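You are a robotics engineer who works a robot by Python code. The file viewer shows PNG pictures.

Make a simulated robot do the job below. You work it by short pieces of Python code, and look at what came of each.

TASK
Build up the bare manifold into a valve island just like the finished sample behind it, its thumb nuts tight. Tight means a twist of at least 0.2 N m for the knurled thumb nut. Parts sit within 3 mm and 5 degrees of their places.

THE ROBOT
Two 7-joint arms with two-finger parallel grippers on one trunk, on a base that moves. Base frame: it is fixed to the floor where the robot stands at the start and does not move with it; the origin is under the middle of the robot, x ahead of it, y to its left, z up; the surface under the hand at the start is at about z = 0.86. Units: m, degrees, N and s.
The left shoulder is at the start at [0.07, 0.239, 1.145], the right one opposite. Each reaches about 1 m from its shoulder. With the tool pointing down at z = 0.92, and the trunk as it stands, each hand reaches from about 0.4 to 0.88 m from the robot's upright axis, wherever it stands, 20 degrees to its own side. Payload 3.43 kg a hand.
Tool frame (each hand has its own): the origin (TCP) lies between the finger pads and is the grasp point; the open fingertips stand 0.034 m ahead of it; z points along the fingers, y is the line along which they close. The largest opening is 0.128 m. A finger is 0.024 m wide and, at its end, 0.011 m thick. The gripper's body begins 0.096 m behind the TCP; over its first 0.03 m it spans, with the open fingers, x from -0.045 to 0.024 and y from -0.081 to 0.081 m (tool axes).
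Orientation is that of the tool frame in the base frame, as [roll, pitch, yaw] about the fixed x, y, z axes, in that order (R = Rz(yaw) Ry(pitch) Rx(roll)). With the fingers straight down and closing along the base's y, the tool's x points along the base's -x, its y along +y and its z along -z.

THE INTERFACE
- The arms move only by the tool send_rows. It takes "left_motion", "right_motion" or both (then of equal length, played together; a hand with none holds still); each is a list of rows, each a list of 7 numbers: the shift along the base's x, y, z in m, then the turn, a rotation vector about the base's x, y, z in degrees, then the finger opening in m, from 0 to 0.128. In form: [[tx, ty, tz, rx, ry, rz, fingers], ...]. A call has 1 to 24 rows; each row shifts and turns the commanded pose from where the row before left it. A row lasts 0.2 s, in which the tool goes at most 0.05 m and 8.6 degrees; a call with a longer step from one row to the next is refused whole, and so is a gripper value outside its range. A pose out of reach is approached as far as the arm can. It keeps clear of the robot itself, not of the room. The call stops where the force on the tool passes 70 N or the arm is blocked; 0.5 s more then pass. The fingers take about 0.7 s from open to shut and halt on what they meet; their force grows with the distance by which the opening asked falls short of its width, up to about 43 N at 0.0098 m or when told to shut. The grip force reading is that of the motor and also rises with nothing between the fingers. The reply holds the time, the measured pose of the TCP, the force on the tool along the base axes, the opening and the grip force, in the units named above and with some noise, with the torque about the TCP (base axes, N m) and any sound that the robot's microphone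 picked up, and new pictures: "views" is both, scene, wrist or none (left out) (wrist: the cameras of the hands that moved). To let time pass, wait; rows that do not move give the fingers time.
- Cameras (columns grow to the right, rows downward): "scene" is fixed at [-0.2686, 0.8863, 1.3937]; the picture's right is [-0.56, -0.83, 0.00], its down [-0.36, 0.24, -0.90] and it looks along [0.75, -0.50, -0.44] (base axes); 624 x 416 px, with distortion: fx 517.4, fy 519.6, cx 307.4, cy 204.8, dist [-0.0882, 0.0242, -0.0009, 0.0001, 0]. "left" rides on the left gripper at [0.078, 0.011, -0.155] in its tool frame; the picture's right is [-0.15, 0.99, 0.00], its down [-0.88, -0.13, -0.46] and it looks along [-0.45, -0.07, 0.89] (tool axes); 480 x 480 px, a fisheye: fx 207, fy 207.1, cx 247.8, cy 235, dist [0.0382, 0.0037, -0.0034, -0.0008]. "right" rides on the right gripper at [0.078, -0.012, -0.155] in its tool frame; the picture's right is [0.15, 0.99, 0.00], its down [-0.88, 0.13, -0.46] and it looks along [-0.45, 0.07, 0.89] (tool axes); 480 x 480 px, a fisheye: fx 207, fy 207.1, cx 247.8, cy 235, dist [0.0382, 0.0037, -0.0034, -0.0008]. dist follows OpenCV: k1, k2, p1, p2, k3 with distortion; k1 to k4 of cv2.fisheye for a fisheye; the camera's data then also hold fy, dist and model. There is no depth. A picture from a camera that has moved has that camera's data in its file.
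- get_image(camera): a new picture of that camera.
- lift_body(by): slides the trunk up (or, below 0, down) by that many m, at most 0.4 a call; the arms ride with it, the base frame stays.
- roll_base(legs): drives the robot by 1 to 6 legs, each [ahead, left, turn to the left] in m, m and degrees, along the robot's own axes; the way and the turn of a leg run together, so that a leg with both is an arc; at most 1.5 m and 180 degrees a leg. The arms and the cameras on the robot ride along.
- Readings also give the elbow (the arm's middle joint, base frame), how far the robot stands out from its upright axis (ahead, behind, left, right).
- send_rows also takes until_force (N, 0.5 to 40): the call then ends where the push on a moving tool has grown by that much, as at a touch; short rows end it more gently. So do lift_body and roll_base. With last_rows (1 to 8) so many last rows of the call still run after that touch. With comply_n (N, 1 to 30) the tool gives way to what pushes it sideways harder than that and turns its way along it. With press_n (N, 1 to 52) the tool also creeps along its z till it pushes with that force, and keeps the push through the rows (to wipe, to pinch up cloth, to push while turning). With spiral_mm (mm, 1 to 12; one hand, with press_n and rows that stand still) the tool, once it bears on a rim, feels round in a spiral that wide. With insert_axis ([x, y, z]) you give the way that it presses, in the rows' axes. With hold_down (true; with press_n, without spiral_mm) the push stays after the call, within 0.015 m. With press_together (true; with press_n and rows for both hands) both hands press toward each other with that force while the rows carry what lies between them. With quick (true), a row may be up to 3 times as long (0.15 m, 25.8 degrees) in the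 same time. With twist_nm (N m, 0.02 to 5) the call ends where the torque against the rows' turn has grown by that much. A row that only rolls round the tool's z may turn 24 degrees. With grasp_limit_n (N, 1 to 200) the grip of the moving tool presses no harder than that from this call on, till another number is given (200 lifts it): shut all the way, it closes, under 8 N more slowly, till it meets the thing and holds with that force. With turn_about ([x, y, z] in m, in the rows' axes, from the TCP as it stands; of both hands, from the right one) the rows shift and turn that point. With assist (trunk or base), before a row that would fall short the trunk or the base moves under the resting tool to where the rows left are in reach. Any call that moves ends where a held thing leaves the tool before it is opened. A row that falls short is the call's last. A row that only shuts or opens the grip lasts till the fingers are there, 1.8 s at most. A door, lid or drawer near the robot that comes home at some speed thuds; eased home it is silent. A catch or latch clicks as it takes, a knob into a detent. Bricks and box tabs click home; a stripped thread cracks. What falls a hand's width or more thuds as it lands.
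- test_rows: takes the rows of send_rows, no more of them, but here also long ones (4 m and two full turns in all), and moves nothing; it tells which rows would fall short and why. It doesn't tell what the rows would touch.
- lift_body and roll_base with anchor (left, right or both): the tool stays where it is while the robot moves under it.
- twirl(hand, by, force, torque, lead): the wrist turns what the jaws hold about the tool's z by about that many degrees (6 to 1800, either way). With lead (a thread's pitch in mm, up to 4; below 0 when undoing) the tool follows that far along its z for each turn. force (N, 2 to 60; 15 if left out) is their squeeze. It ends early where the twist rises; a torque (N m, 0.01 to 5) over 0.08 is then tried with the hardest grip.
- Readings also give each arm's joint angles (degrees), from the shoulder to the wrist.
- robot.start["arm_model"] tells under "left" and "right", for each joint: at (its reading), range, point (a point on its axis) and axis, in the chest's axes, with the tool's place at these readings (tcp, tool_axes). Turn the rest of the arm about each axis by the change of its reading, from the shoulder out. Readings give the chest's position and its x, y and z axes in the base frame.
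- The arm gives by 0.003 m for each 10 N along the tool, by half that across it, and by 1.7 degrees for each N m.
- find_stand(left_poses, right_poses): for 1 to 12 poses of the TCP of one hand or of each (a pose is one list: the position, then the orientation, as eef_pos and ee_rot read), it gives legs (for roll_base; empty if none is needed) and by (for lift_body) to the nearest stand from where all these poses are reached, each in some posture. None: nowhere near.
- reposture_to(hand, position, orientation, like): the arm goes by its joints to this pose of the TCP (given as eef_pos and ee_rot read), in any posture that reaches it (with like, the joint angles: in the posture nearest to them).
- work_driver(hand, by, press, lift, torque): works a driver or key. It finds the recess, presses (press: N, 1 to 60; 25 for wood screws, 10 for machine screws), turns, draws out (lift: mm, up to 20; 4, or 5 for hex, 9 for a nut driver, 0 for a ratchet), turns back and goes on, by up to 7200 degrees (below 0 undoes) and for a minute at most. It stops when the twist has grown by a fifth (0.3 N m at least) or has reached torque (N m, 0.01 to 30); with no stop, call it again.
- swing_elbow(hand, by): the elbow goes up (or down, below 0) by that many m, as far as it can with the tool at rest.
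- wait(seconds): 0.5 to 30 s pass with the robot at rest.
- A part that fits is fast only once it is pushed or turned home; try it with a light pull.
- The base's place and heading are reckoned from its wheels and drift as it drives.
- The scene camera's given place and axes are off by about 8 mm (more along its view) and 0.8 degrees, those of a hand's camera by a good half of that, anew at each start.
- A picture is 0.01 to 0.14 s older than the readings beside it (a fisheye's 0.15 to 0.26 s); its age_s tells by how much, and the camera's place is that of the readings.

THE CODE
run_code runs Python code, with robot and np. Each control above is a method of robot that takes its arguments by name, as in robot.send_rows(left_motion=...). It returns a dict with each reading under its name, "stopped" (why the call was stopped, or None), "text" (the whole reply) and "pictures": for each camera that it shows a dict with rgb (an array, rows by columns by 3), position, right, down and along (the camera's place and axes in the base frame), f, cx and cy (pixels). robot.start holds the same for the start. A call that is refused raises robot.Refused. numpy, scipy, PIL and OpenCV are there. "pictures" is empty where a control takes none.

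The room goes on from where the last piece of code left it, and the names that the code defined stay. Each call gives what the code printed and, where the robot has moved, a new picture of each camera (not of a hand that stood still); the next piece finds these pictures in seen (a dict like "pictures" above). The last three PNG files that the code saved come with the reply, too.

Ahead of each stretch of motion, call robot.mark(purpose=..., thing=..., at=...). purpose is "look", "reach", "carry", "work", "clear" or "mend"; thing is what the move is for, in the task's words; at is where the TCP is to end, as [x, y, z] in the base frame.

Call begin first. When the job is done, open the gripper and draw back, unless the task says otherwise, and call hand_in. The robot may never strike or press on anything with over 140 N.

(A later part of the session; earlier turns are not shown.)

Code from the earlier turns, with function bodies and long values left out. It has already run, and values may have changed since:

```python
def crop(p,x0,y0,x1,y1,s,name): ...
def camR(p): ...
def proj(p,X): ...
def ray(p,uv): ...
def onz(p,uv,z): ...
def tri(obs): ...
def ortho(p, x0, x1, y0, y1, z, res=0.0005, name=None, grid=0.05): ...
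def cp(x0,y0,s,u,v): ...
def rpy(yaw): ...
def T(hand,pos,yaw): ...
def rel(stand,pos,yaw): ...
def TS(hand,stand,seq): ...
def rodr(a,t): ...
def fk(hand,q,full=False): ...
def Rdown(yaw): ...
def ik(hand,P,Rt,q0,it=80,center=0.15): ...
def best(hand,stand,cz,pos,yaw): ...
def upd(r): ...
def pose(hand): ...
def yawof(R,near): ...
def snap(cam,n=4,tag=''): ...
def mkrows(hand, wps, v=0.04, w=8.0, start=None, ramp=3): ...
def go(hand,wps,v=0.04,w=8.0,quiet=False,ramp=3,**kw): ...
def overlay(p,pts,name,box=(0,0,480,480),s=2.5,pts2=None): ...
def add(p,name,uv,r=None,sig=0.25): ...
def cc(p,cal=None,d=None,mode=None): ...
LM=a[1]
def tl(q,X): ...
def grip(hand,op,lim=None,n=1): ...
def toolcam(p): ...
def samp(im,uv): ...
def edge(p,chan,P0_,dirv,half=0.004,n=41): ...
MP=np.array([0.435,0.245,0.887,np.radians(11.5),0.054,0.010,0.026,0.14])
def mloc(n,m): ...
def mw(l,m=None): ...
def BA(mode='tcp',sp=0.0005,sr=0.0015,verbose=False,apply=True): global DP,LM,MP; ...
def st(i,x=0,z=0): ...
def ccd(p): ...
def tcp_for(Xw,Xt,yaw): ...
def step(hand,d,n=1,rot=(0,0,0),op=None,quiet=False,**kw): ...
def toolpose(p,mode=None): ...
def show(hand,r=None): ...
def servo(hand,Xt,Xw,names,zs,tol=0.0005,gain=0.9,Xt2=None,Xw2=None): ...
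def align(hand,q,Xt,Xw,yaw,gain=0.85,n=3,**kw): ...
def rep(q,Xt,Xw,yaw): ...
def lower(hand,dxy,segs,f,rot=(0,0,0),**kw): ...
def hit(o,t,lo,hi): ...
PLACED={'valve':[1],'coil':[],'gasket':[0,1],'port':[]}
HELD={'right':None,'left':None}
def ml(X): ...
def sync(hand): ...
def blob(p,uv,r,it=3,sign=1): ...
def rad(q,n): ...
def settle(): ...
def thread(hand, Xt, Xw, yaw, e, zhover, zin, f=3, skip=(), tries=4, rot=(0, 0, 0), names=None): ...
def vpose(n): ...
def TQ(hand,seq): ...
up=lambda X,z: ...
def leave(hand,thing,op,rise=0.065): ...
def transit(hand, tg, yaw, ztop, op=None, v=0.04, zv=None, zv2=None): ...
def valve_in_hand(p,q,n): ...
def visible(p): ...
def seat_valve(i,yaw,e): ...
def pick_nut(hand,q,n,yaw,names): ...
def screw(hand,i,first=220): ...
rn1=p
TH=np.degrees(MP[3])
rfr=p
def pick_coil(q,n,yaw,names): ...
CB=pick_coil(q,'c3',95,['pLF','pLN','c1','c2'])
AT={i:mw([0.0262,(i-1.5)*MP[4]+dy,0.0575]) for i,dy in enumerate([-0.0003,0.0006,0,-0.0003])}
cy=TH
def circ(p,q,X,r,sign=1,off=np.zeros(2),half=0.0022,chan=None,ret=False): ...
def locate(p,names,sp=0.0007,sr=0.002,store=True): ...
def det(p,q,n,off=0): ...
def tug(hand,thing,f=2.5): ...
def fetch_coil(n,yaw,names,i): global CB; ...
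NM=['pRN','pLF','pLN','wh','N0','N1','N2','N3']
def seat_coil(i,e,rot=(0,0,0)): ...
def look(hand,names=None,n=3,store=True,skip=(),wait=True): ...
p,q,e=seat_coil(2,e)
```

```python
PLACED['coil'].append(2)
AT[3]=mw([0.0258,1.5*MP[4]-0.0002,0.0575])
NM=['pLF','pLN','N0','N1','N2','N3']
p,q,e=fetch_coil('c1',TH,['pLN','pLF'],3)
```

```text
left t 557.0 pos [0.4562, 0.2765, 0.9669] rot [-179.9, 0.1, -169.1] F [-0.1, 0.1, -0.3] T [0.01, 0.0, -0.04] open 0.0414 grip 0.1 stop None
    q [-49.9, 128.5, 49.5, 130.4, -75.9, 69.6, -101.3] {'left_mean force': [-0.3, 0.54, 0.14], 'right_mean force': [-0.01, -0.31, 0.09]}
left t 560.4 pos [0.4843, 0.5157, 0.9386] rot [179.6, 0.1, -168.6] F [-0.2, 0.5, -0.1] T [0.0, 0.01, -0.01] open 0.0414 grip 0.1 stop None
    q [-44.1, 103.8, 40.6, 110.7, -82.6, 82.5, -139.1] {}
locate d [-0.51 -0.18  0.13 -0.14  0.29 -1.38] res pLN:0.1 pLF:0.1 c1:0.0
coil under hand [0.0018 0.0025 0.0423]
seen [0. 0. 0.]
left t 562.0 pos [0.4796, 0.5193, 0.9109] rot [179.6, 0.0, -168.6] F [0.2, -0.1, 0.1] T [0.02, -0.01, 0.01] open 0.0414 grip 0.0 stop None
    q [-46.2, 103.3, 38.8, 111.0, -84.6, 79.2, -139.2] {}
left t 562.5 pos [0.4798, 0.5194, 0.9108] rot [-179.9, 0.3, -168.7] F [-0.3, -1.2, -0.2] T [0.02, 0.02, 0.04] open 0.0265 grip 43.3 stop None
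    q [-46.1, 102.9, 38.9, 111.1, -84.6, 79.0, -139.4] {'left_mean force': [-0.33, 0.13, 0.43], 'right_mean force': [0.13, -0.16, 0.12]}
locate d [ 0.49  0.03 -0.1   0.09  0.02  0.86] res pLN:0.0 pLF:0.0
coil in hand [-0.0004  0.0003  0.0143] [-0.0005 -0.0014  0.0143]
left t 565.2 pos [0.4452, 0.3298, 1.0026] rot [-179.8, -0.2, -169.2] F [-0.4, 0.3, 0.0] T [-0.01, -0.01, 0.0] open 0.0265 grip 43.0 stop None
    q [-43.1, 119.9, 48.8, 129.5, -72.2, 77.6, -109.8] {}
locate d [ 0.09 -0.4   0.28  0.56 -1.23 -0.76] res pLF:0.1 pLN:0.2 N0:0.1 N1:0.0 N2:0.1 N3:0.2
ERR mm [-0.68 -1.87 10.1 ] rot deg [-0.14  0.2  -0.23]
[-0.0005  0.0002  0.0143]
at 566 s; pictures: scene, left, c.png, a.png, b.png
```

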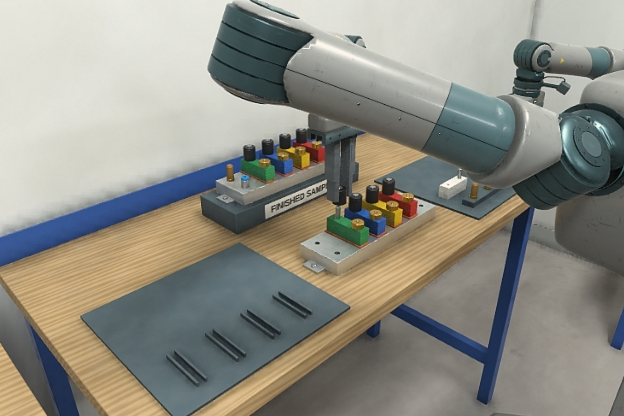

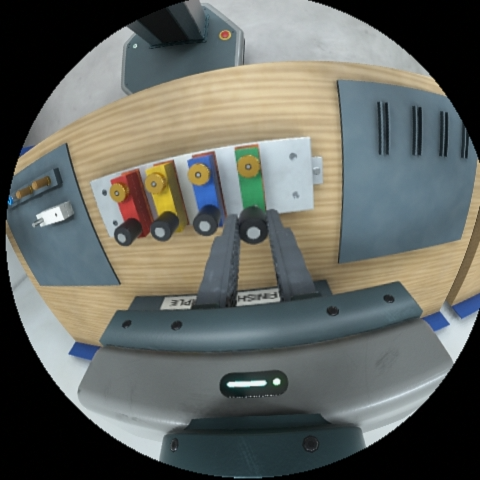

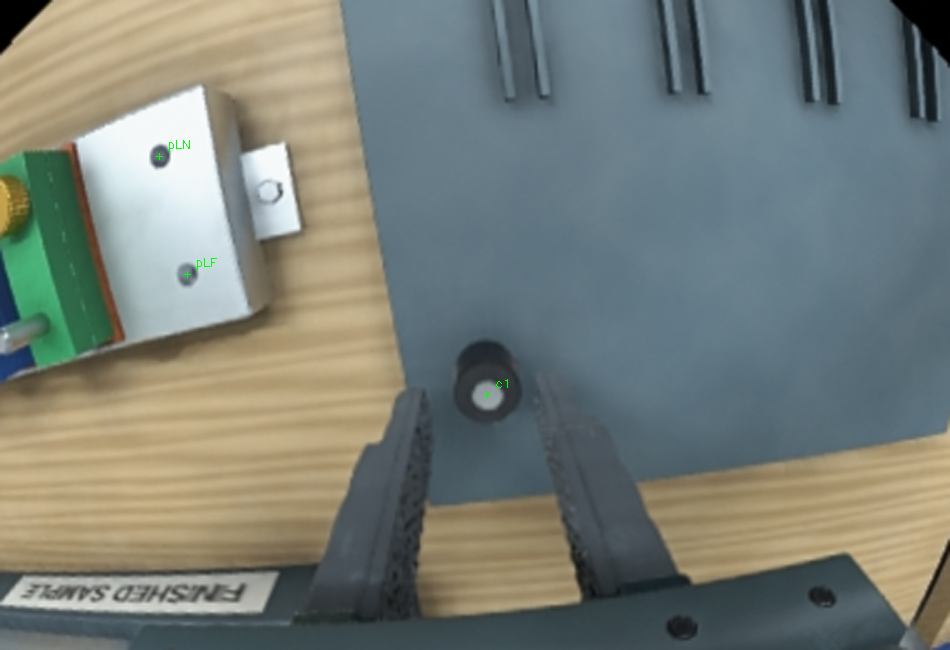

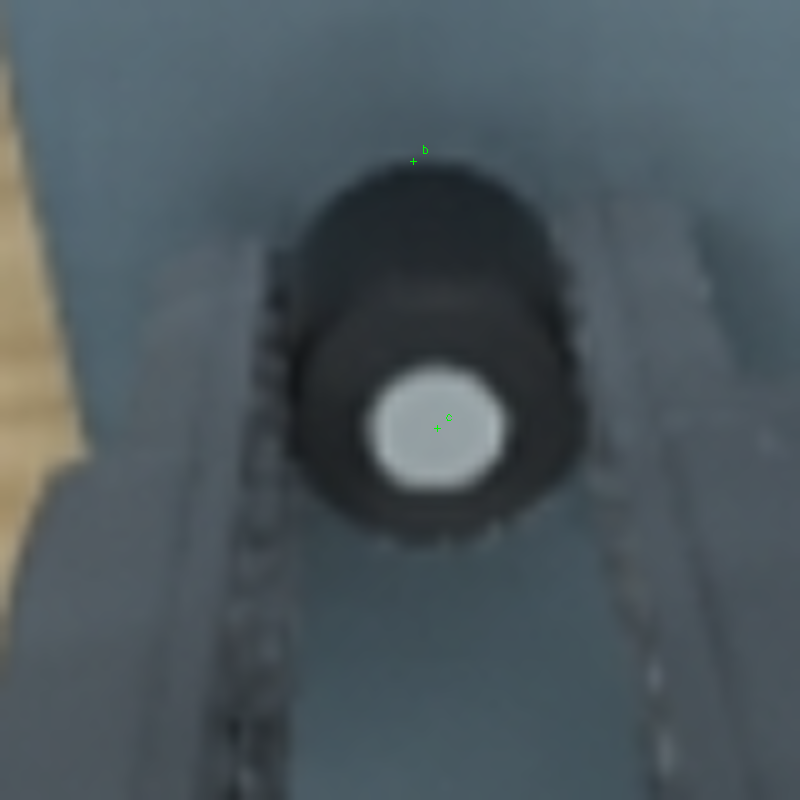

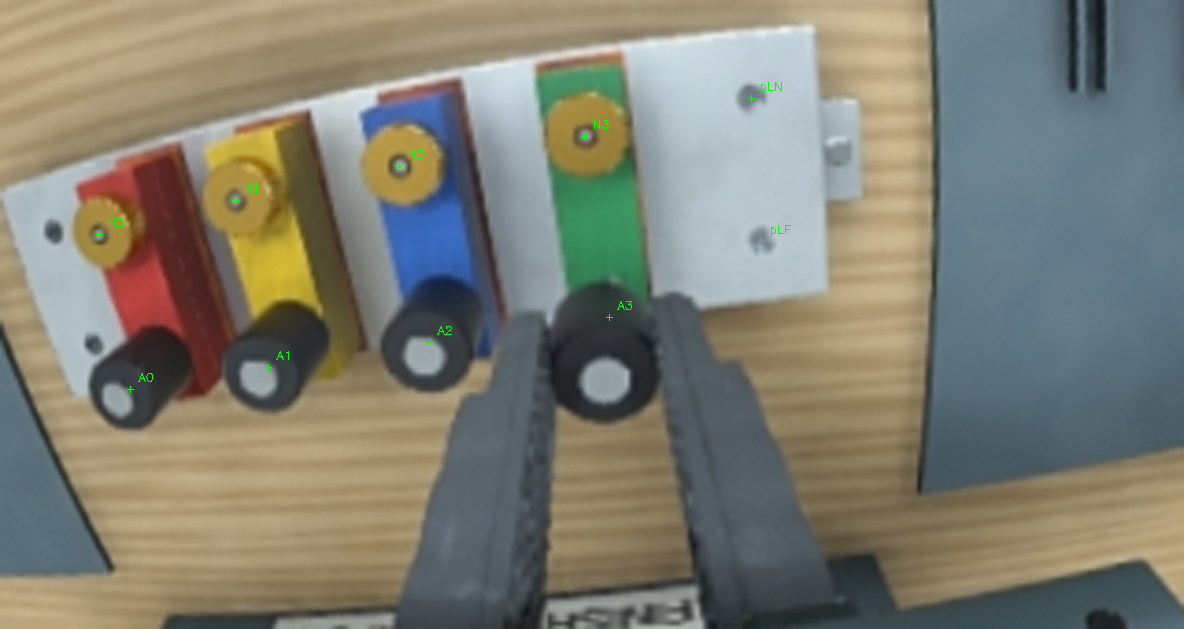

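```python
p,q,e=seat_coil(3,e)
for n in ('fS1','fS2','fB'):
    print(n,TQ('left',[(up(AT[3],1.02),TH),(up(LM[n],1.02),TH),(up(LM[n],0.925),TH)]))
print(robot.find_stand(right_poses=[list(map(float,up(LM[n],z)))+[180,0,-169] for n,z in [('pLN',.93),('pLF',.93),('pLN',1.02),('fB',.92),('fS2',.92),('fS1',.92)]]))
for stand in [(0,0.11,0),(-0.02,0.12,0),(-0.025,0.14,0),(0,0.06,12),(0,0,20),(-0.02,0.10,8)]:
    print(stand,[(n,best('right',stand,1.145,up(LM[n],0.93),11)[:1]) for n in ('pLN','pLF','fS2','fB')])
```

```text
left t 566.4 pos [0.4463, 0.332, 0.9938] rot [-179.9, -0.2, -169.2] F [0.1, -1.0, -0.1] T [0.0, -0.01, 0.03] open 0.0265 grip 42.8 stop None
    q [-43.8, 119.6, 48.0, 129.5, -73.4, 77.0, -110.1] {}
locate d [-0.16  0.35 -0.18  0.79 -1.26 -1.58] res pLF:0.1 pLN:0.5 N0:0.0 N1:0.0 N2:0.1 N3:0.2
ERR mm [0.74 1.33 1.23] rot deg [-0.08  0.13 -0.25]
left t 568.6 pos [0.4459, 0.3311, 0.9843] rot [-179.9, -0.3, -169.2] F [-1.6, 0.7, -1.0] T [-0.03, 0.02, 0.0] open 0.0265 grip 42.9 stop None
    q [-44.7, 119.8, 47.4, 129.9, -74.5, 75.9, -109.5] {}
locate d [ 0.1   0.46  0.09  1.39 -1.11 -1.49] res pLF:0.1 pLN:0.5 N0:0.1 N1:0.1 N2:0.1 N3:0.2
ERR mm [ 0.31  0.17 -8.52] rot deg [-0.04  0.27 -0.27]
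meanF [-0.9, 0.52, -0.14]
left t 571.9 pos [0.445, 0.3315, 0.9689] rot [179.8, 0.0, -169.2] F [-1.1, 0.9, 0.2] T [0.16, 0.04, 0.02] open 0.0265 grip 43.0 stop stopped in row 12 (left hand): the force on the tool changed by as much as was asked; the commanded pose now lies on the row's line, as far along as the tool got
    q [-46.1, 120.1, 46.2, 130.5, -76.8, 74.2, -108.6] {'heard': 'snap'}
locate d [-0.25 -0.82 -0.41  0.62 -0.63 -1.16] res pLF:0.2 pLN:0.4 N0:0.0 N1:0.1 N2:0.1 N3:0.0
ERR mm [-0.25  0.23 -0.04] rot deg [ 0.23  0.13 -0.3 ]
left t 573.4 pos [0.4451, 0.3315, 0.9689] rot [179.7, -0.1, -169.2] F [-1.1, 1.9, -0.9] T [0.02, -0.01, -0.02] open 0.0265 grip 42.9 stop stopped in row 5 (left hand): the force on the tool changed by as much as was asked; the commanded pose now lies on the row's line, as far along as the tool got
    q [-46.1, 120.2, 46.2, 130.5, -76.7, 74.2, -108.6] {}
locate d [ 0.24 -0.64 -0.14  0.43 -0.83 -1.5 ] res pLF:0.3 pLN:0.6 N0:0.0 N1:0.0 N2:0.1 N3:0.0
ERR mm [-0.32  0.24  0.04] rot deg [ 0.3   0.21 -0.3 ]
fS1 left hand would fall short: row 2, 3 (row 2: joint 1, 2 at its end (1 is at the shoulder); short by 0.16 m and 0.0 degrees; another posture of the arm reaches the last pose; with assist the robot looks for a place from which the rows are in reach)
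fS2 left hand would fall short: row 2, 3 (row 2: joint 1, 2 at its end (1 is at the shoulder); short by 0.228 m and 0.0 degrees; another posture of the arm reaches the last pose; with assist the robot looks for a place from which the rows are in reach)
fB left hand would fall short: row 2, 3 (row 2: joint 1, 2 at its end (1 is at the shoulder); short by 0.297 m and 0.0 degrees; the last pose is in reach with the trunk moved by -0.3 m; with assist the robot looks for a place from which the rows are in reach)
{'stopped': None, 'text': 'legs: [[0.0, 0.225, 0.0]]\nby: 0.0', 'legs': [[0.0, 0.225, 0.0]], 'by': 0.0, 'pictures': {}}
(0, 0.11, 0) [('pLN', [(3, (98, -20, -94, 88, -81, 83, -83))]), ('pLF', [(2, (97, -20, -94, 79, 97, -84, 88))]), ('fS2', [(8, (102, 50, -101, 136, 94, -82, 73))]), ('fB', [(11, (102, 60, -101, 133, 94, -85, 60))])]
(-0.02, 0.12, 0) [('pLN', [(5, (98, -18, -94, 87, 98, -83, 94))]), ('pLF', [(4, (97, -19, -94, 78, 98, -84, 85))]), ('fS2', [(11, (102, 51, -102, 132, 94, -83, 68))]), ('fB', [(14, (102, 61, -101, 129, 94, -85, 56))])]
(-0.025, 0.14, 0) [('pLN', [(7, (99, -15, -95, 91, -80, 81, -85))]), ('pLF', [(7, (98, -16, -95, 81, -80, 83, -94))]), ('fS2', [(12, (102, 54, -101, 131, 94, -84, 65))]), ('fB', [(16, (101, 63, -100, 128, 93, -86, 52))])]
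(0, 0.06, 12) [('pLN', [(9, (99, -14, -96, 87, -80, 81, -78))]), ('pLF', [(9, (98, -13, -97, 79, -80, 82, -86))]), ('fS2', [(0, (103, 58, -101, 144, 94, -84, 85))]), ('fB', [(2, (102, 70, -99, 142, 93, -87, 71))])]
(0, 0, 20) [('pLN', [(10, (98, -12, -96, 81, 99, -83, 102))]), ('pLF', [(11, (96, -12, -95, 73, -81, 85, -86))]), ('fS2', []), ('fB', [])]
(-0.02, 0.1, 8) [('pLN', [(10, (99, -12, -96, 90, 99, -82, 98))]), ('pLF', [(10, (98, -12, -96, 81, 99, -82, 90))]), ('fS2', [(6, (102, 59, -101, 138, 94, -84, 74))]), ('fB', [(9, (101, 70, -99, 135, 93, -88, 61))])]
at 573 s; pictures: scene, left, a.png
```

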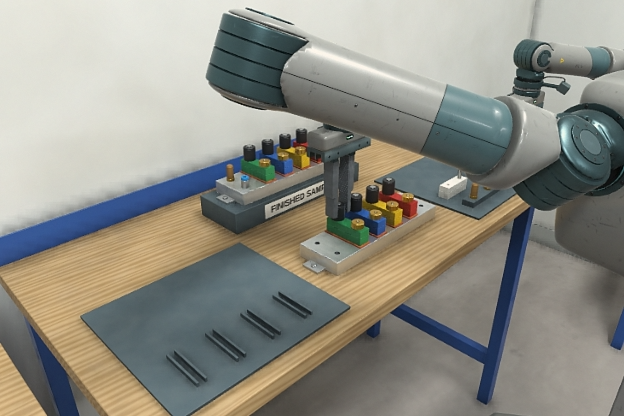

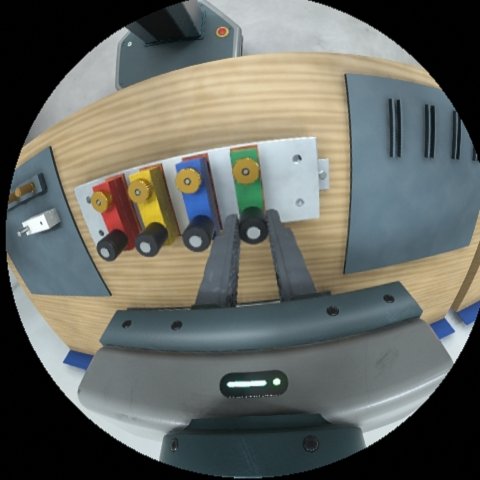

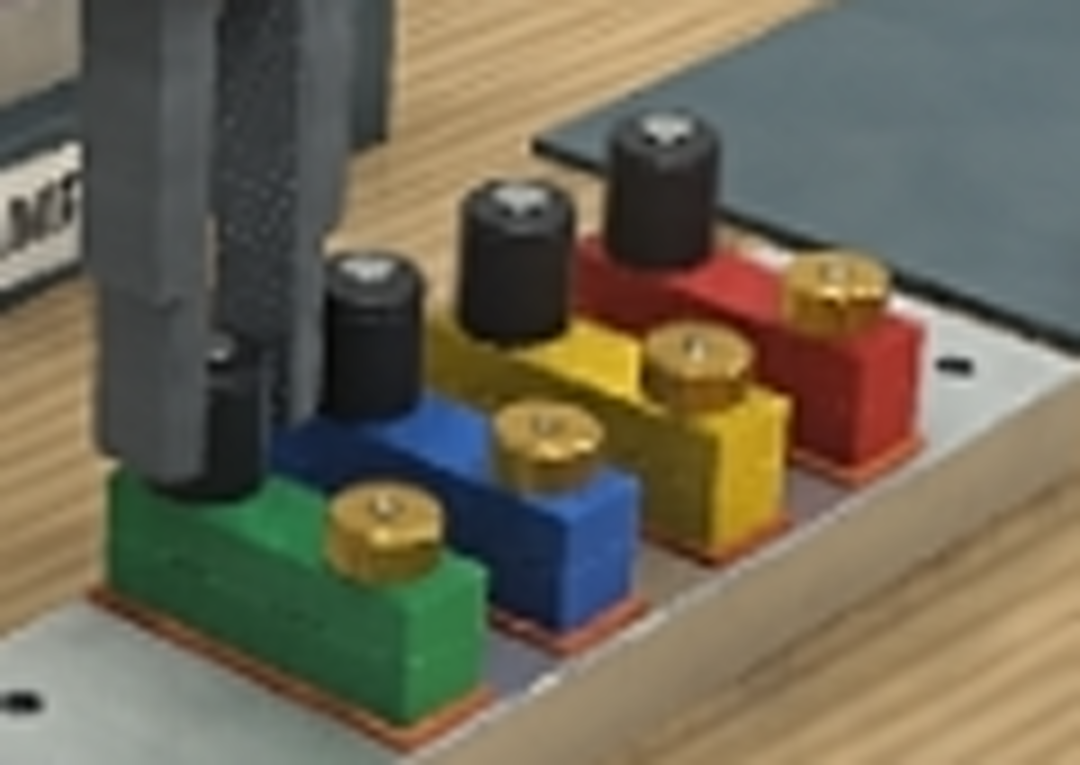

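```python
PLACED['coil'].append(3)
P_,_=pose('left');HELD['left']=None
robot.mark(purpose='clear',thing='coil',at=[0.37,0.52,1.17])
grip('left',0.041)
go('left',[(P_+[0,0,0.04],None,None),([0.37,0.52,1.17],None,0.07)],ramp=4)
for k,uv in dict(fR=(317,326),fB=(585,376),fS2=(825,430),fS1=(990,453)).items(): add(rfr,k,cp(170,130,4,*uv),sig=.3)
locate(rfr,['wh','pRN','pRF'],0.001,0.003)
BA('avg',sp=0.0008,sr=0.002);TH=np.degrees(MP[3])
for k in ['fR','fB','fS2','fS1','N0','N1','N2','N3']: print(k,LM[k],ml(LM[k]))
p,q=look('right',['wh','pRN','pRF'],wait=False)
overlay(p,{k:proj(q,LM[k]) for k in ['fR','fB','fS1','fS2','wh']},'b.png',(220,180,430,270),5.5)
print((LM['fR']-q['T'])@q['RT'])
```

```text
left t 574.6 pos [0.4461, 0.3302, 0.967] rot [179.8, -0.2, -169.3] F [0.1, 0.1, -0.4] T [0.0, 0.03, 0.01] open 0.0415 grip 0.0 stop None
    q [-46.2, 120.2, 46.1, 130.4, -76.7, 74.1, -108.7] {'left_mean force': [-0.22, 0.3, -0.18], 'right_mean force': [0.05, 0.11, -0.03]}
left t 578.1 pos [0.3708, 0.5211, 1.1703] rot [-180.0, 0.1, -169.4] F [-0.4, 0.7, 0.9] T [-0.01, -0.03, -0.02] open 0.0705 grip 0.1 stop None
    q [-2.0, 101.6, 36.3, 112.4, -64.0, 115.4, -137.0] {}
locate d [ 0.29  0.01  0.53  1.49 -0.29 -0.81] res wh:0.0 pRN:0.1 pRF:0.1
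avg cost 305.4 dof 1139
right [-5.88  0.79 11.91 -2.86 10.66  8.7 ] +- [0.28 0.18 0.44 0.62 1.07 0.62]
left [  4.21  -4.17   3.64   2.03   0.29 -10.72] +- [0.29 0.2  0.44 0.7  1.06 0.61]
scene [-6.15  2.09  9.14  6.99  4.98 -5.23] +- [1.96 1.12 2.38 1.14 2.91 1.35]
manifold [0.4367 0.2456 0.8878 0.1929 0.0551 0.01   0.026  0.1401] 11.050213049115706 +- [0.13 0.14 0.42 0.5  0.05 0.04 0.03 0.09]
fR [ 0.4521 -0.2499  0.8911] [-0.0798 -0.4893  0.0033]
fB [ 0.4387 -0.1817  0.9015] [-0.0799 -0.4198  0.0137]
fS2 [ 0.4256 -0.1133  0.9134] [-0.0797 -0.3501  0.0256]
fS1 [ 0.4118 -0.0445  0.9133] [-0.08   -0.28    0.0256]
N0 [0.4272 0.1597 0.9324] [-0.0258 -0.0825  0.0446]
N1 [0.4165 0.2139 0.9331] [-0.0259 -0.0273  0.0453]
N2 [0.406  0.2679 0.9328] [-0.0259  0.0278  0.0451]
N3 [0.3954 0.3219 0.933 ] [-0.0259  0.0828  0.0452]
locate d [ 0.36 -0.56 -0.02  0.88 -0.26 -1.47] res wh:0.1 pRN:0.1 pRF:0.2
[0.001  0.0018 0.0545]
at 578 s; pictures: scene, left, b.png
```

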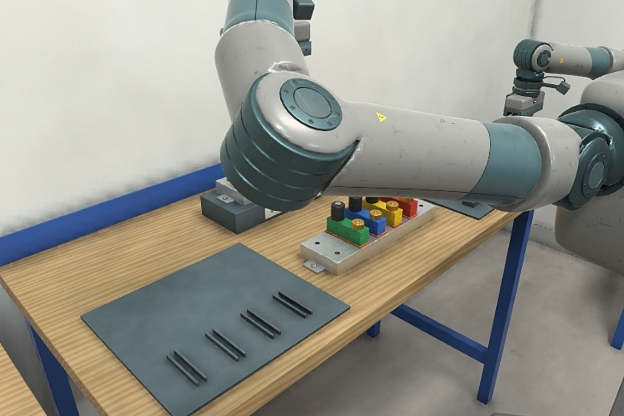

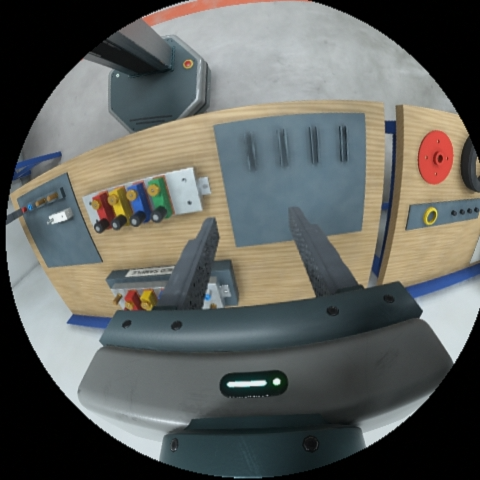

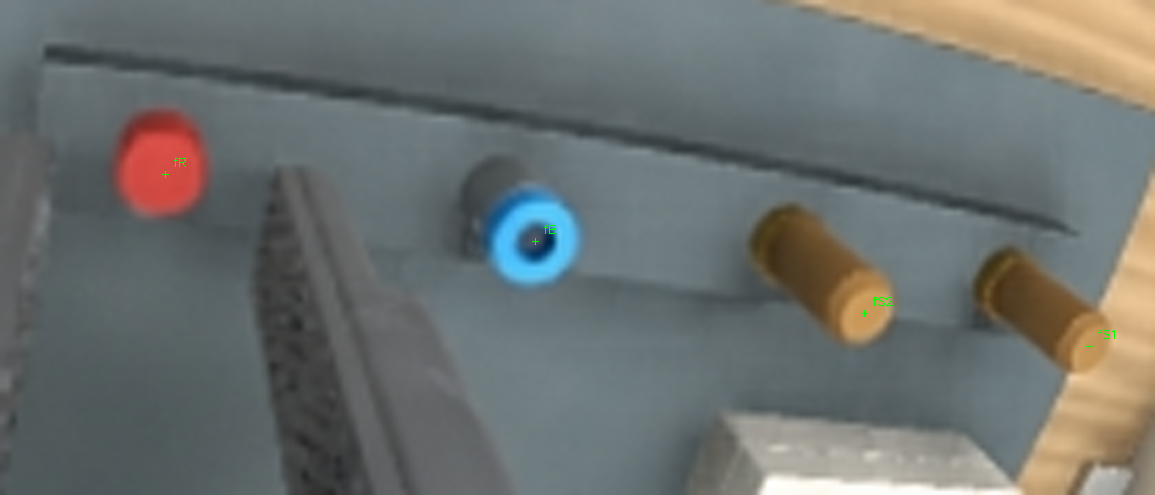

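```python
for k,j,z in [('fS1',0,.9133),('fS2',1,.9133),('fB',2,.9015),('fR',3,.8912)]: LM[k]=mw([-0.0799,-0.28-0.07*j,z-MP[2]])
def ring(X,r): a=np.arange(12)*np.pi/6;return [np.array(X)+[r*np.cos(t),r*np.sin(t),0] for t in a]
def pick_fit(q,n,zt,names,r):
    align('right',q,np.array([0,0,zt]),LM[n],FY,gain=0.95,n=6,until_force=4)
    grip('right',0.0,40)
    p,q=look('right',names,wait=False,store=False)
    FT=(LM[n]-q['T'])@q['RT'];print('pred in hand',FT);FT[1]=0
    tc=toolcam(p)
    overlay(p,{'':proj(tc,FT)},'a.png',(220,195,280,255),14,dict(enumerate(proj(tc,ring(FT,r)))))
    return p,FT
FY=TH
rh,FT=pick_fit(q,'fR',0.0245,['wh','pRN','pRF'],0.008)
```

```text
right t 579.7 pos [0.4519, -0.2507, 0.915] rot [179.9, -0.2, -168.8] F [0.6, 0.5, -0.9] T [-0.01, 0.02, 0.02] open 0.0353 grip 0.2 stop None
    q [83.2, 54.8, -80.0, 132.2, -89.9, 95.7, -114.1] {}
right t 580.3 pos [0.4522, -0.251, 0.9143] rot [179.9, -0.2, -168.9] F [0.1, -0.2, 0.3] T [-0.01, 0.02, -0.02] open 0.0153 grip 42.4 stop None
    q [83.1, 54.8, -80.1, 132.1, -89.9, 95.7, -114.2] {'left_mean force': [0.31, 0.18, -0.02], 'right_mean force': [0.03, -0.14, 0.1]}
locate d [ 0.08  0.11 -0.15  0.06 -0.02 -0.39] res wh:0.0 pRN:0.1 pRF:0.1
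pred in hand [-0.0001  0.0008  0.023 ]
at 580 s; pictures: scene, right, a.png
```

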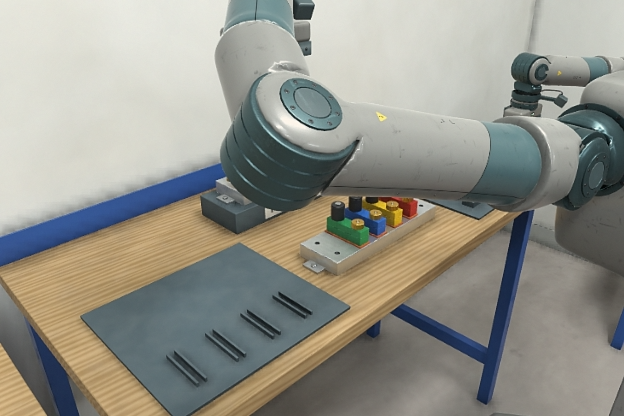

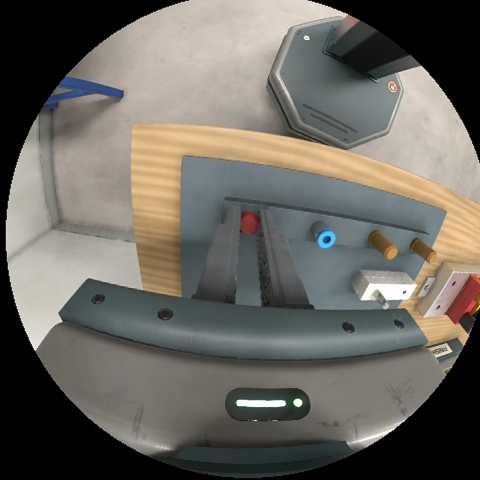

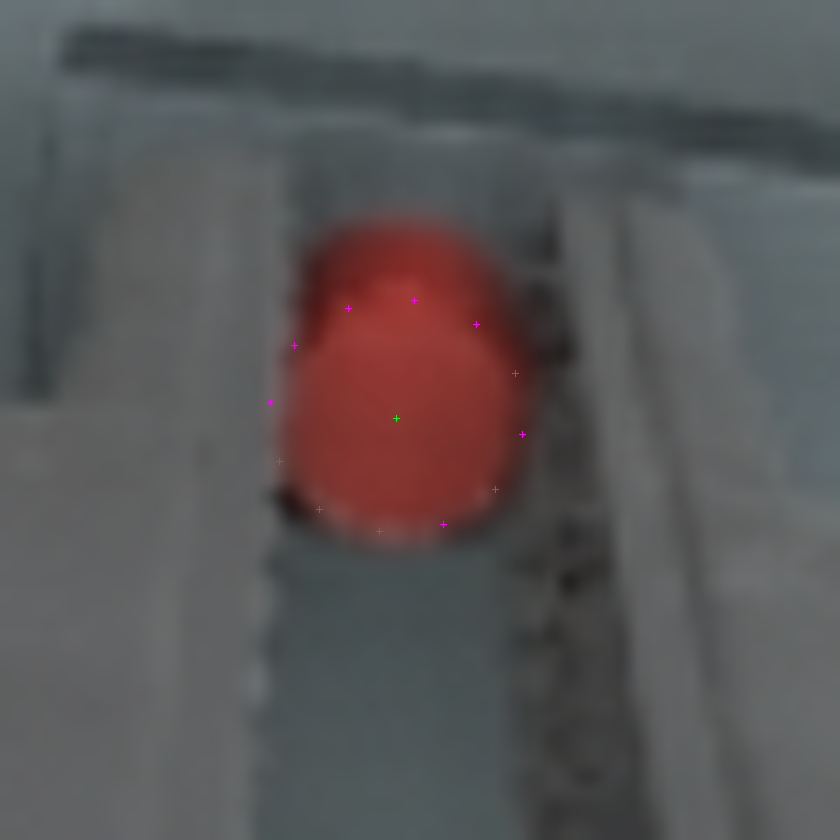

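```python
robot.mark(purpose='carry',thing='red plug',at=[LM['pRF'][0],LM['pRF'][1],0.925])
r=step('right',[0,0,0.02],4,until_force=10)
p,q=look('right',['wh','pRN','pRF'],store=False,wait=False);tc=toolcam(p)
for pp in (rh,p):
    ch=pp['f32'][...,0]-pp['f32'][...,1]
    print('far',edge(tc,ch,FT+[-0.008,0,0],np.array([-1.,0,0])),'near',edge(tc,ch,FT+[0.008,0,0.014],np.array([1.,0,0])),'sides',edge(tc,ch,FT+[0,0.008,0],np.array([0,1.,0])),edge(tc,ch,FT+[0,-0.008,0],np.array([0,-1.,0])))
overlay(p,{'':proj(tc,FT)},'a.png',(220,195,280,255),14,dict(enumerate(proj(tc,ring(FT,0.008)+ring(FT+[0,0,0.014],0.008)))))
print(tri([(ccd(rfr),cp(170,130,4,981,371)),(ccd(rn1),cp(40,70,5,1161,101))]))
```

```text
right t 581.6 pos [0.4509, -0.2511, 0.9349] rot [179.9, -0.2, -168.8] F [0.0, -0.7, 0.7] T [-0.04, 0.01, 0.01] open 0.0153 grip 43.5 stop None
    q [85.0, 54.7, -78.6, 132.0, -87.0, 97.2, -114.0] {}
locate d [-0.34 -0.39 -0.59 -0.94  0.02 -1.35] res wh:0.1 pRN:0.1 pRF:0.2
far [-0.0084  0.      0.023 ] near [0.0077 0.     0.037 ] sides [-0.0001  0.0078  0.023 ] [-0.0001 -0.0069  0.023 ]
far [-0.0083  0.      0.023 ] near [0.0081 0.     0.037 ] sides [-0.0001  0.008   0.023 ] [-0.0001 -0.0069  0.023 ]
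(array([ 0.3926, -0.0234,  0.8751]), [array([ 0.3, -0.2]), array([-0.3,  0.4])])
at 582 s; pictures: scene, right, a.png
```

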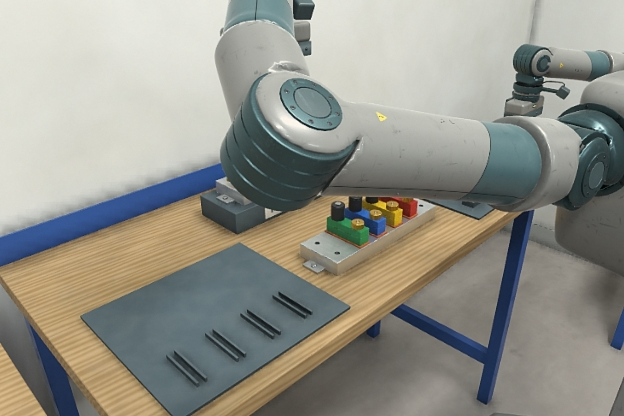

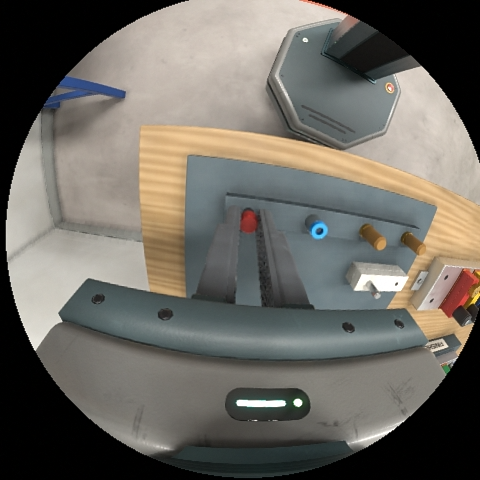

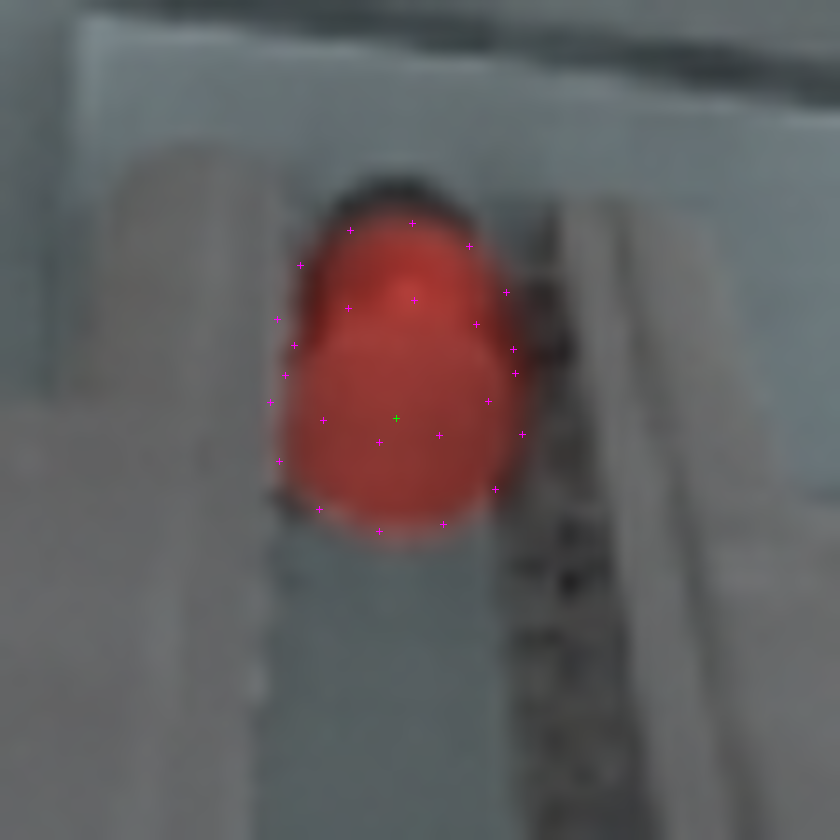

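```python
FB=np.array([-0.0003,0.0003,0.038])   # underside of the head
def carry_fit(port,ztop,zv2):
    tg=tcp_for(LM[port]+[0,0,0.020],FB,FY)
    transit('right',tg,FY,ztop,zv=ztop-0.025,zv2=zv2)
    p,q=look('right',NM,store=False);e=rep(q,FB,LM[port],FY)
    overlay(p,{k:proj(q,LM[k]) for k in NM+[port]},'b.png',(110,110,430,290),3.7)
    return p,q,e
NM=['wh','pRN','N0','N1','N2','N3']
p,q,e=carry_fit('pRF',0.992,0.975)
```

```text
right t 585.0 pos [0.4895, 0.1141, 0.9442] rot [-179.8, 0.0, -168.9] F [-0.6, -0.2, -0.3] T [-0.03, -0.01, -0.02] open 0.0153 grip 43.5 stop None
    q [90.8, 2.4, -84.9, 100.3, -88.6, 94.9, -93.1] {}
locate d [-0.35 -1.01  0.11  2.28 -1.21 -0.19] res wh:0.2 pRN:0.5 N0:0.3 N1:0.4 N2:0.1 N3:0.0
ERR mm [ 1.13  0.47 18.89] rot deg [-0.05 -0.08  0.04]
at 585 s; pictures: scene, right, b.png
```

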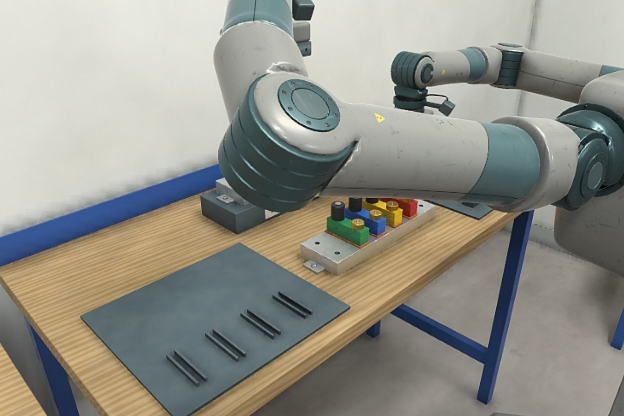

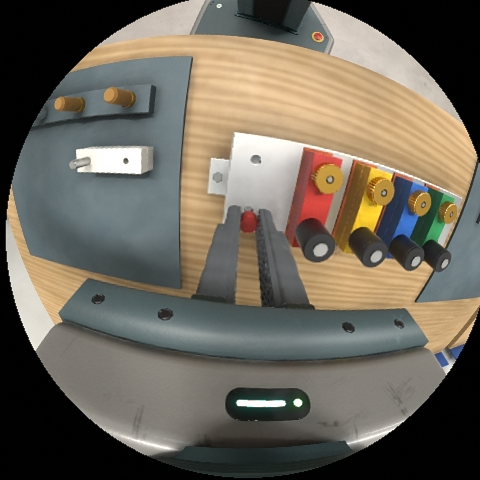

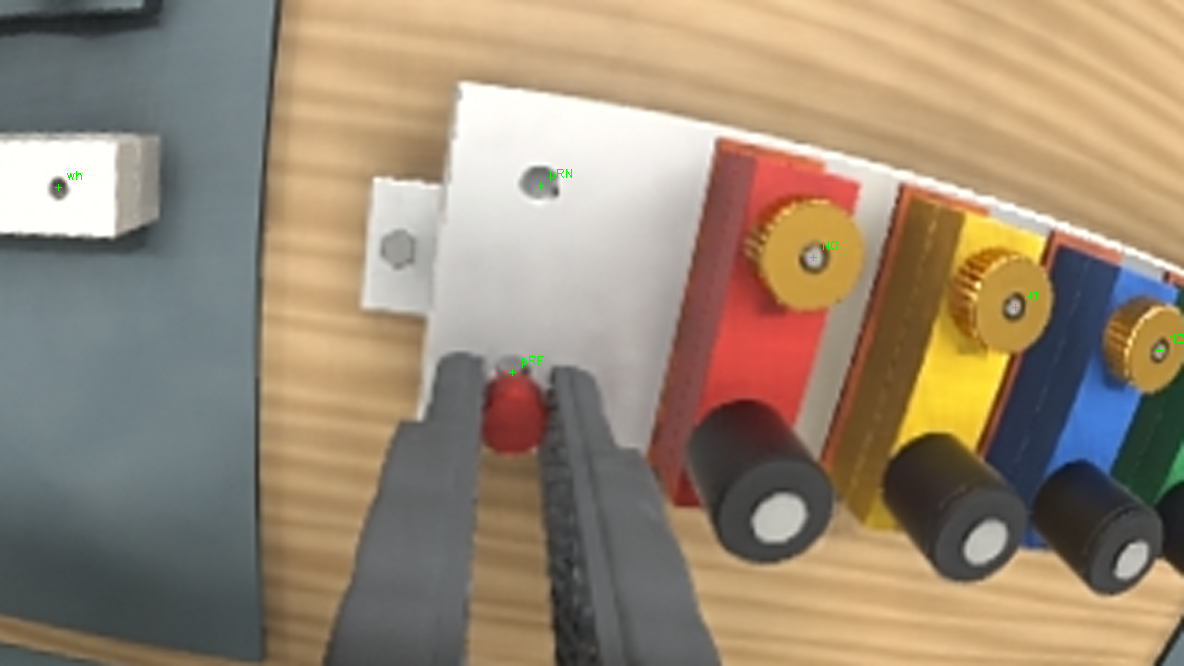

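```python
p,q,e=thread('right',FB,LM['pRF'],FY,e,0.0145,0.005,f=4,names=NM,tries=1)
crop(p,220,195,280,255,14,'a.png')
```

```text
right t 586.2 pos [0.4874, 0.1134, 0.9408] rot [-179.7, 0.0, -168.9] F [-0.6, -1.8, -0.2] T [0.01, -0.03, 0.01] open 0.0153 grip 43.1 stop None
    q [90.5, 2.4, -85.2, 100.6, -89.0, 94.7, -92.9] {}
locate d [ 0.03 -0.47  0.3   2.24 -0.25  0.31] res wh:0.1 pRN:0.1 N0:0.3 N1:0.3 N2:0.0 N3:0.0
ERR mm [-0.38  0.53 14.73] rot deg [-0.06 -0.11  0.02]
right t 588.4 pos [0.4872, 0.1132, 0.9289] rot [-179.9, 0.1, -168.9] F [0.3, 1.8, 1.4] T [0.12, 0.0, -0.02] open 0.0153 grip 43.4 stop None
    q [89.6, 2.7, -85.9, 101.0, -90.0, 94.0, -92.9] {}
locate d [ 0.57 -0.47  0.96  2.38  0.85  0.35] res wh:0.0 pRN:1.3 N0:0.2 N1:0.4 N2:0.0 N3:0.0
ERR mm [ 0.06 -0.49  3.69] rot deg [ 0.1  -0.05  0.03]
meanF [0.52, 2.1, 0.42]
at 589 s; pictures: scene, right, a.png
```

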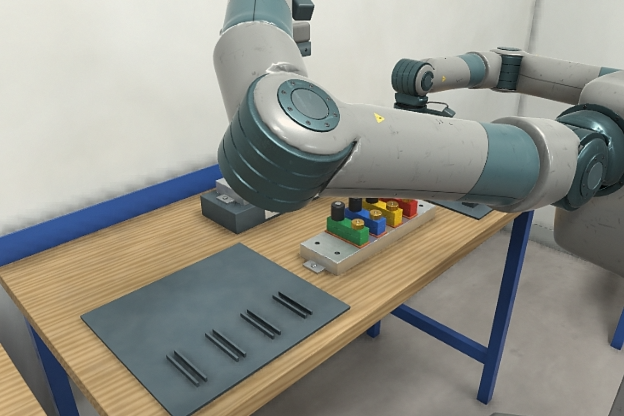

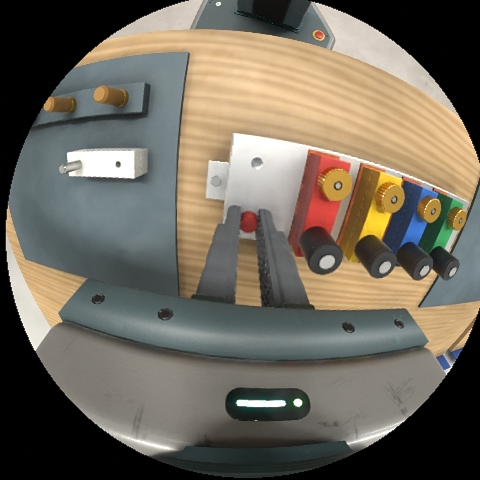

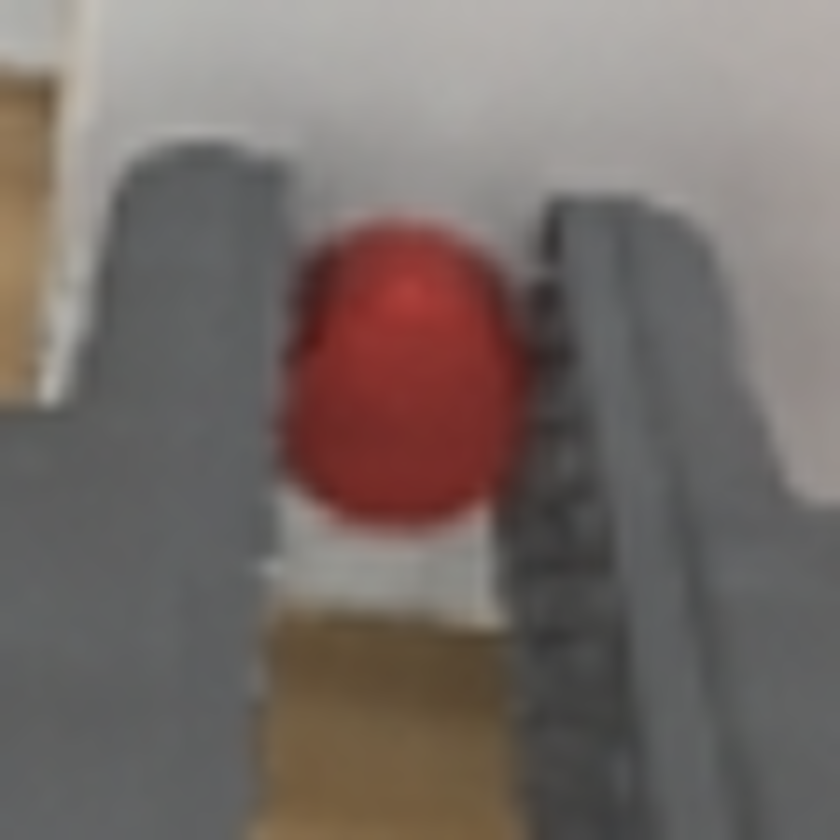

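```python
def press_fit(port,thing,e,f=12):
    P_,_=pose('right');robot.mark(purpose='work',thing=thing,at=[float(P_[0]),float(P_[1]),float(P_[2]-e[2])])
    r=lower('right',-e[:2]*.6,[(0.0012,int((e[2]+0.009)/0.0012))],f)
    p,q=look('right',NM,store=False,wait=False);e=rep(q,FB,LM[port],FY)
    if r.get('heard'):
        tug('right',thing);p,q=look('right',NM,store=False,wait=False);e=rep(q,FB,LM[port],FY)
    crop(p,200,170,320,280,8,'a.png')
    return p,q,e
p,q,e=press_fit('pRF','red plug',e)
```

```text
right t 591.5 pos [0.4894, 0.1128, 0.9237] rot [-179.9, -0.1, -168.9] F [-1.2, -1.1, -0.4] T [0.04, 0.12, 0.01] open 0.0153 grip 43.3 stop stopped in row 10 (right hand): the force on the tool changed by as much as was asked; the commanded pose now lies on the row's line, as far along as the tool got
    q [89.2, 2.6, -86.2, 100.6, -90.3, 93.8, -93.2] {'heard': 'snap'}
locate d [-0.08 -0.42  0.14  0.26 -1.69  0.81] res wh:0.3 pRN:0.8 N0:0.3 N1:0.3 N2:0.2 N3:0.2
ERR mm [ 0.46  0.15 -1.55] rot deg [-0.11  0.01  0.05]
right t 593.1 pos [0.4893, 0.1129, 0.9237] rot [-179.8, 0.0, -168.9] F [0.3, -1.2, -0.4] T [-0.04, 0.04, -0.03] open 0.0153 grip 43.1 stop stopped in row 6 (right hand): the force on the tool changed by as much as was asked; the commanded pose now lies on the row's line, as far along as the tool got
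    q [89.2, 2.5, -86.3, 100.6, -90.4, 93.8, -93.0] {}
locate d [-0.22 -0.19 -0.31  2.3  -1.58  0.07] res wh:0.3 pRN:0.7 N0:0.3 N1:0.3 N2:0.2 N3:0.1
ERR mm [ 0.47  0.14 -1.63] rot deg [-0.05 -0.06  0.01]
at 593 s; pictures: scene, right, a.png
```

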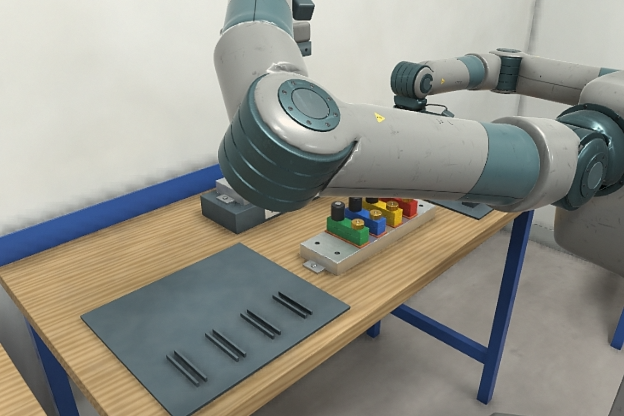

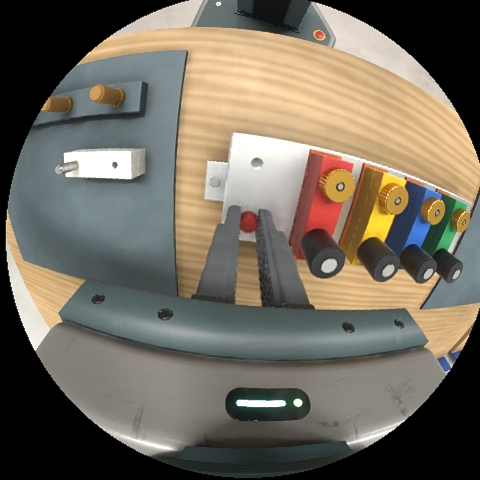

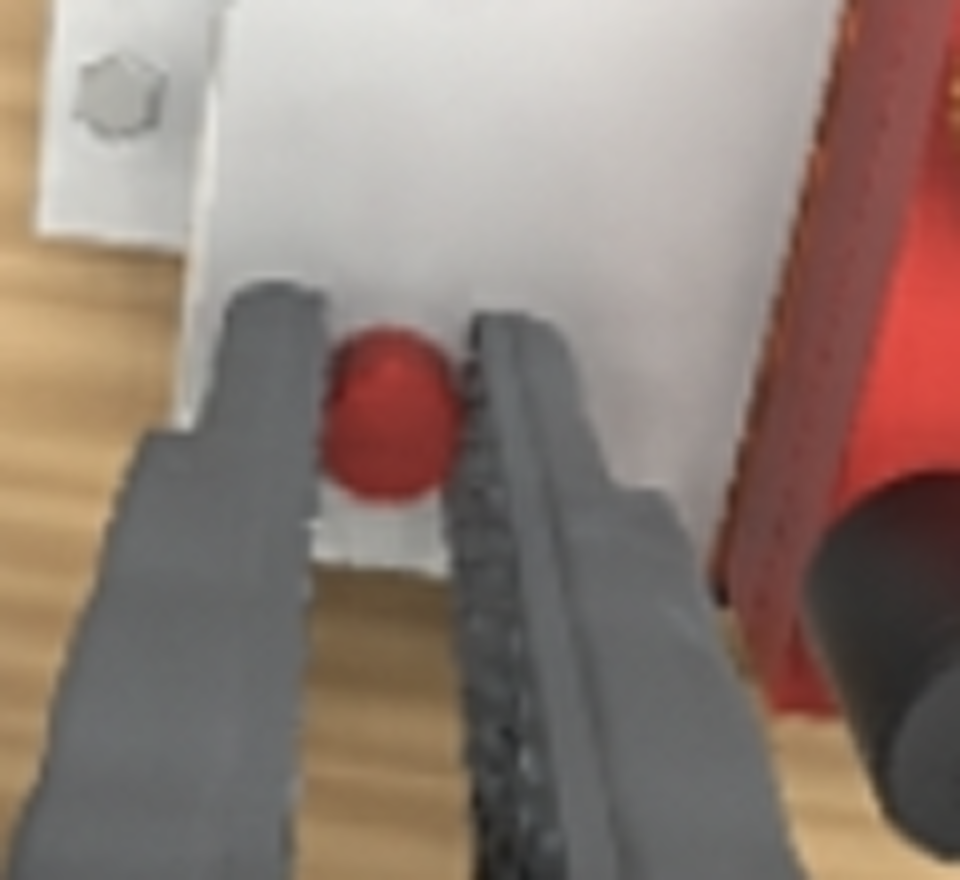

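```python
leave('right','red plug',0.03)
c=LM['fS2']
robot.mark(purpose='reach',thing='silencer',at=[c[0],c[1],0.922])
transit('right',[c[0],c[1],0.956],FY,0.985,op=0.034,zv=0.965,zv2=0.975)
p,q=look('right',['wh','pRN','N0'],store=False);print((c-q['T'])@q['RT'])
overlay(p,{k:proj(q,LM[k]) for k in ['fB','fS1','fS2','wh','pRN']},'b.png',(150,160,450,310),4)
```

```text
right t 593.7 pos [0.4877, 0.114, 0.924] rot [179.8, 0.4, -168.9] F [-0.7, -0.3, -0.1] T [-0.03, 0.01, -0.04] open 0.0304 grip 0.0 stop None
    q [89.2, 2.6, -86.2, 101.0, -90.6, 93.5, -92.8] {'left_mean force': [0.01, 0.24, 0.16], 'right_mean force': [0.47, -0.98, -0.62]}
right t 596.4 pos [0.4242, -0.1131, 0.9563] rot [179.9, -0.2, -168.8] F [0.2, -0.4, -0.3] T [0.02, 0.0, -0.01] open 0.0331 grip 0.1 stop None
    q [89.8, 33.6, -80.2, 132.4, -83.5, 97.1, -91.9] {}
locate d [ 0.72 -0.01 -0.24 -1.28 -1.55 -0.1 ] res wh:9.8 pRN:0.2 N0:0.2
[0.0012 0.0003 0.0424]
at 597 s; pictures: scene, right, b.png
```

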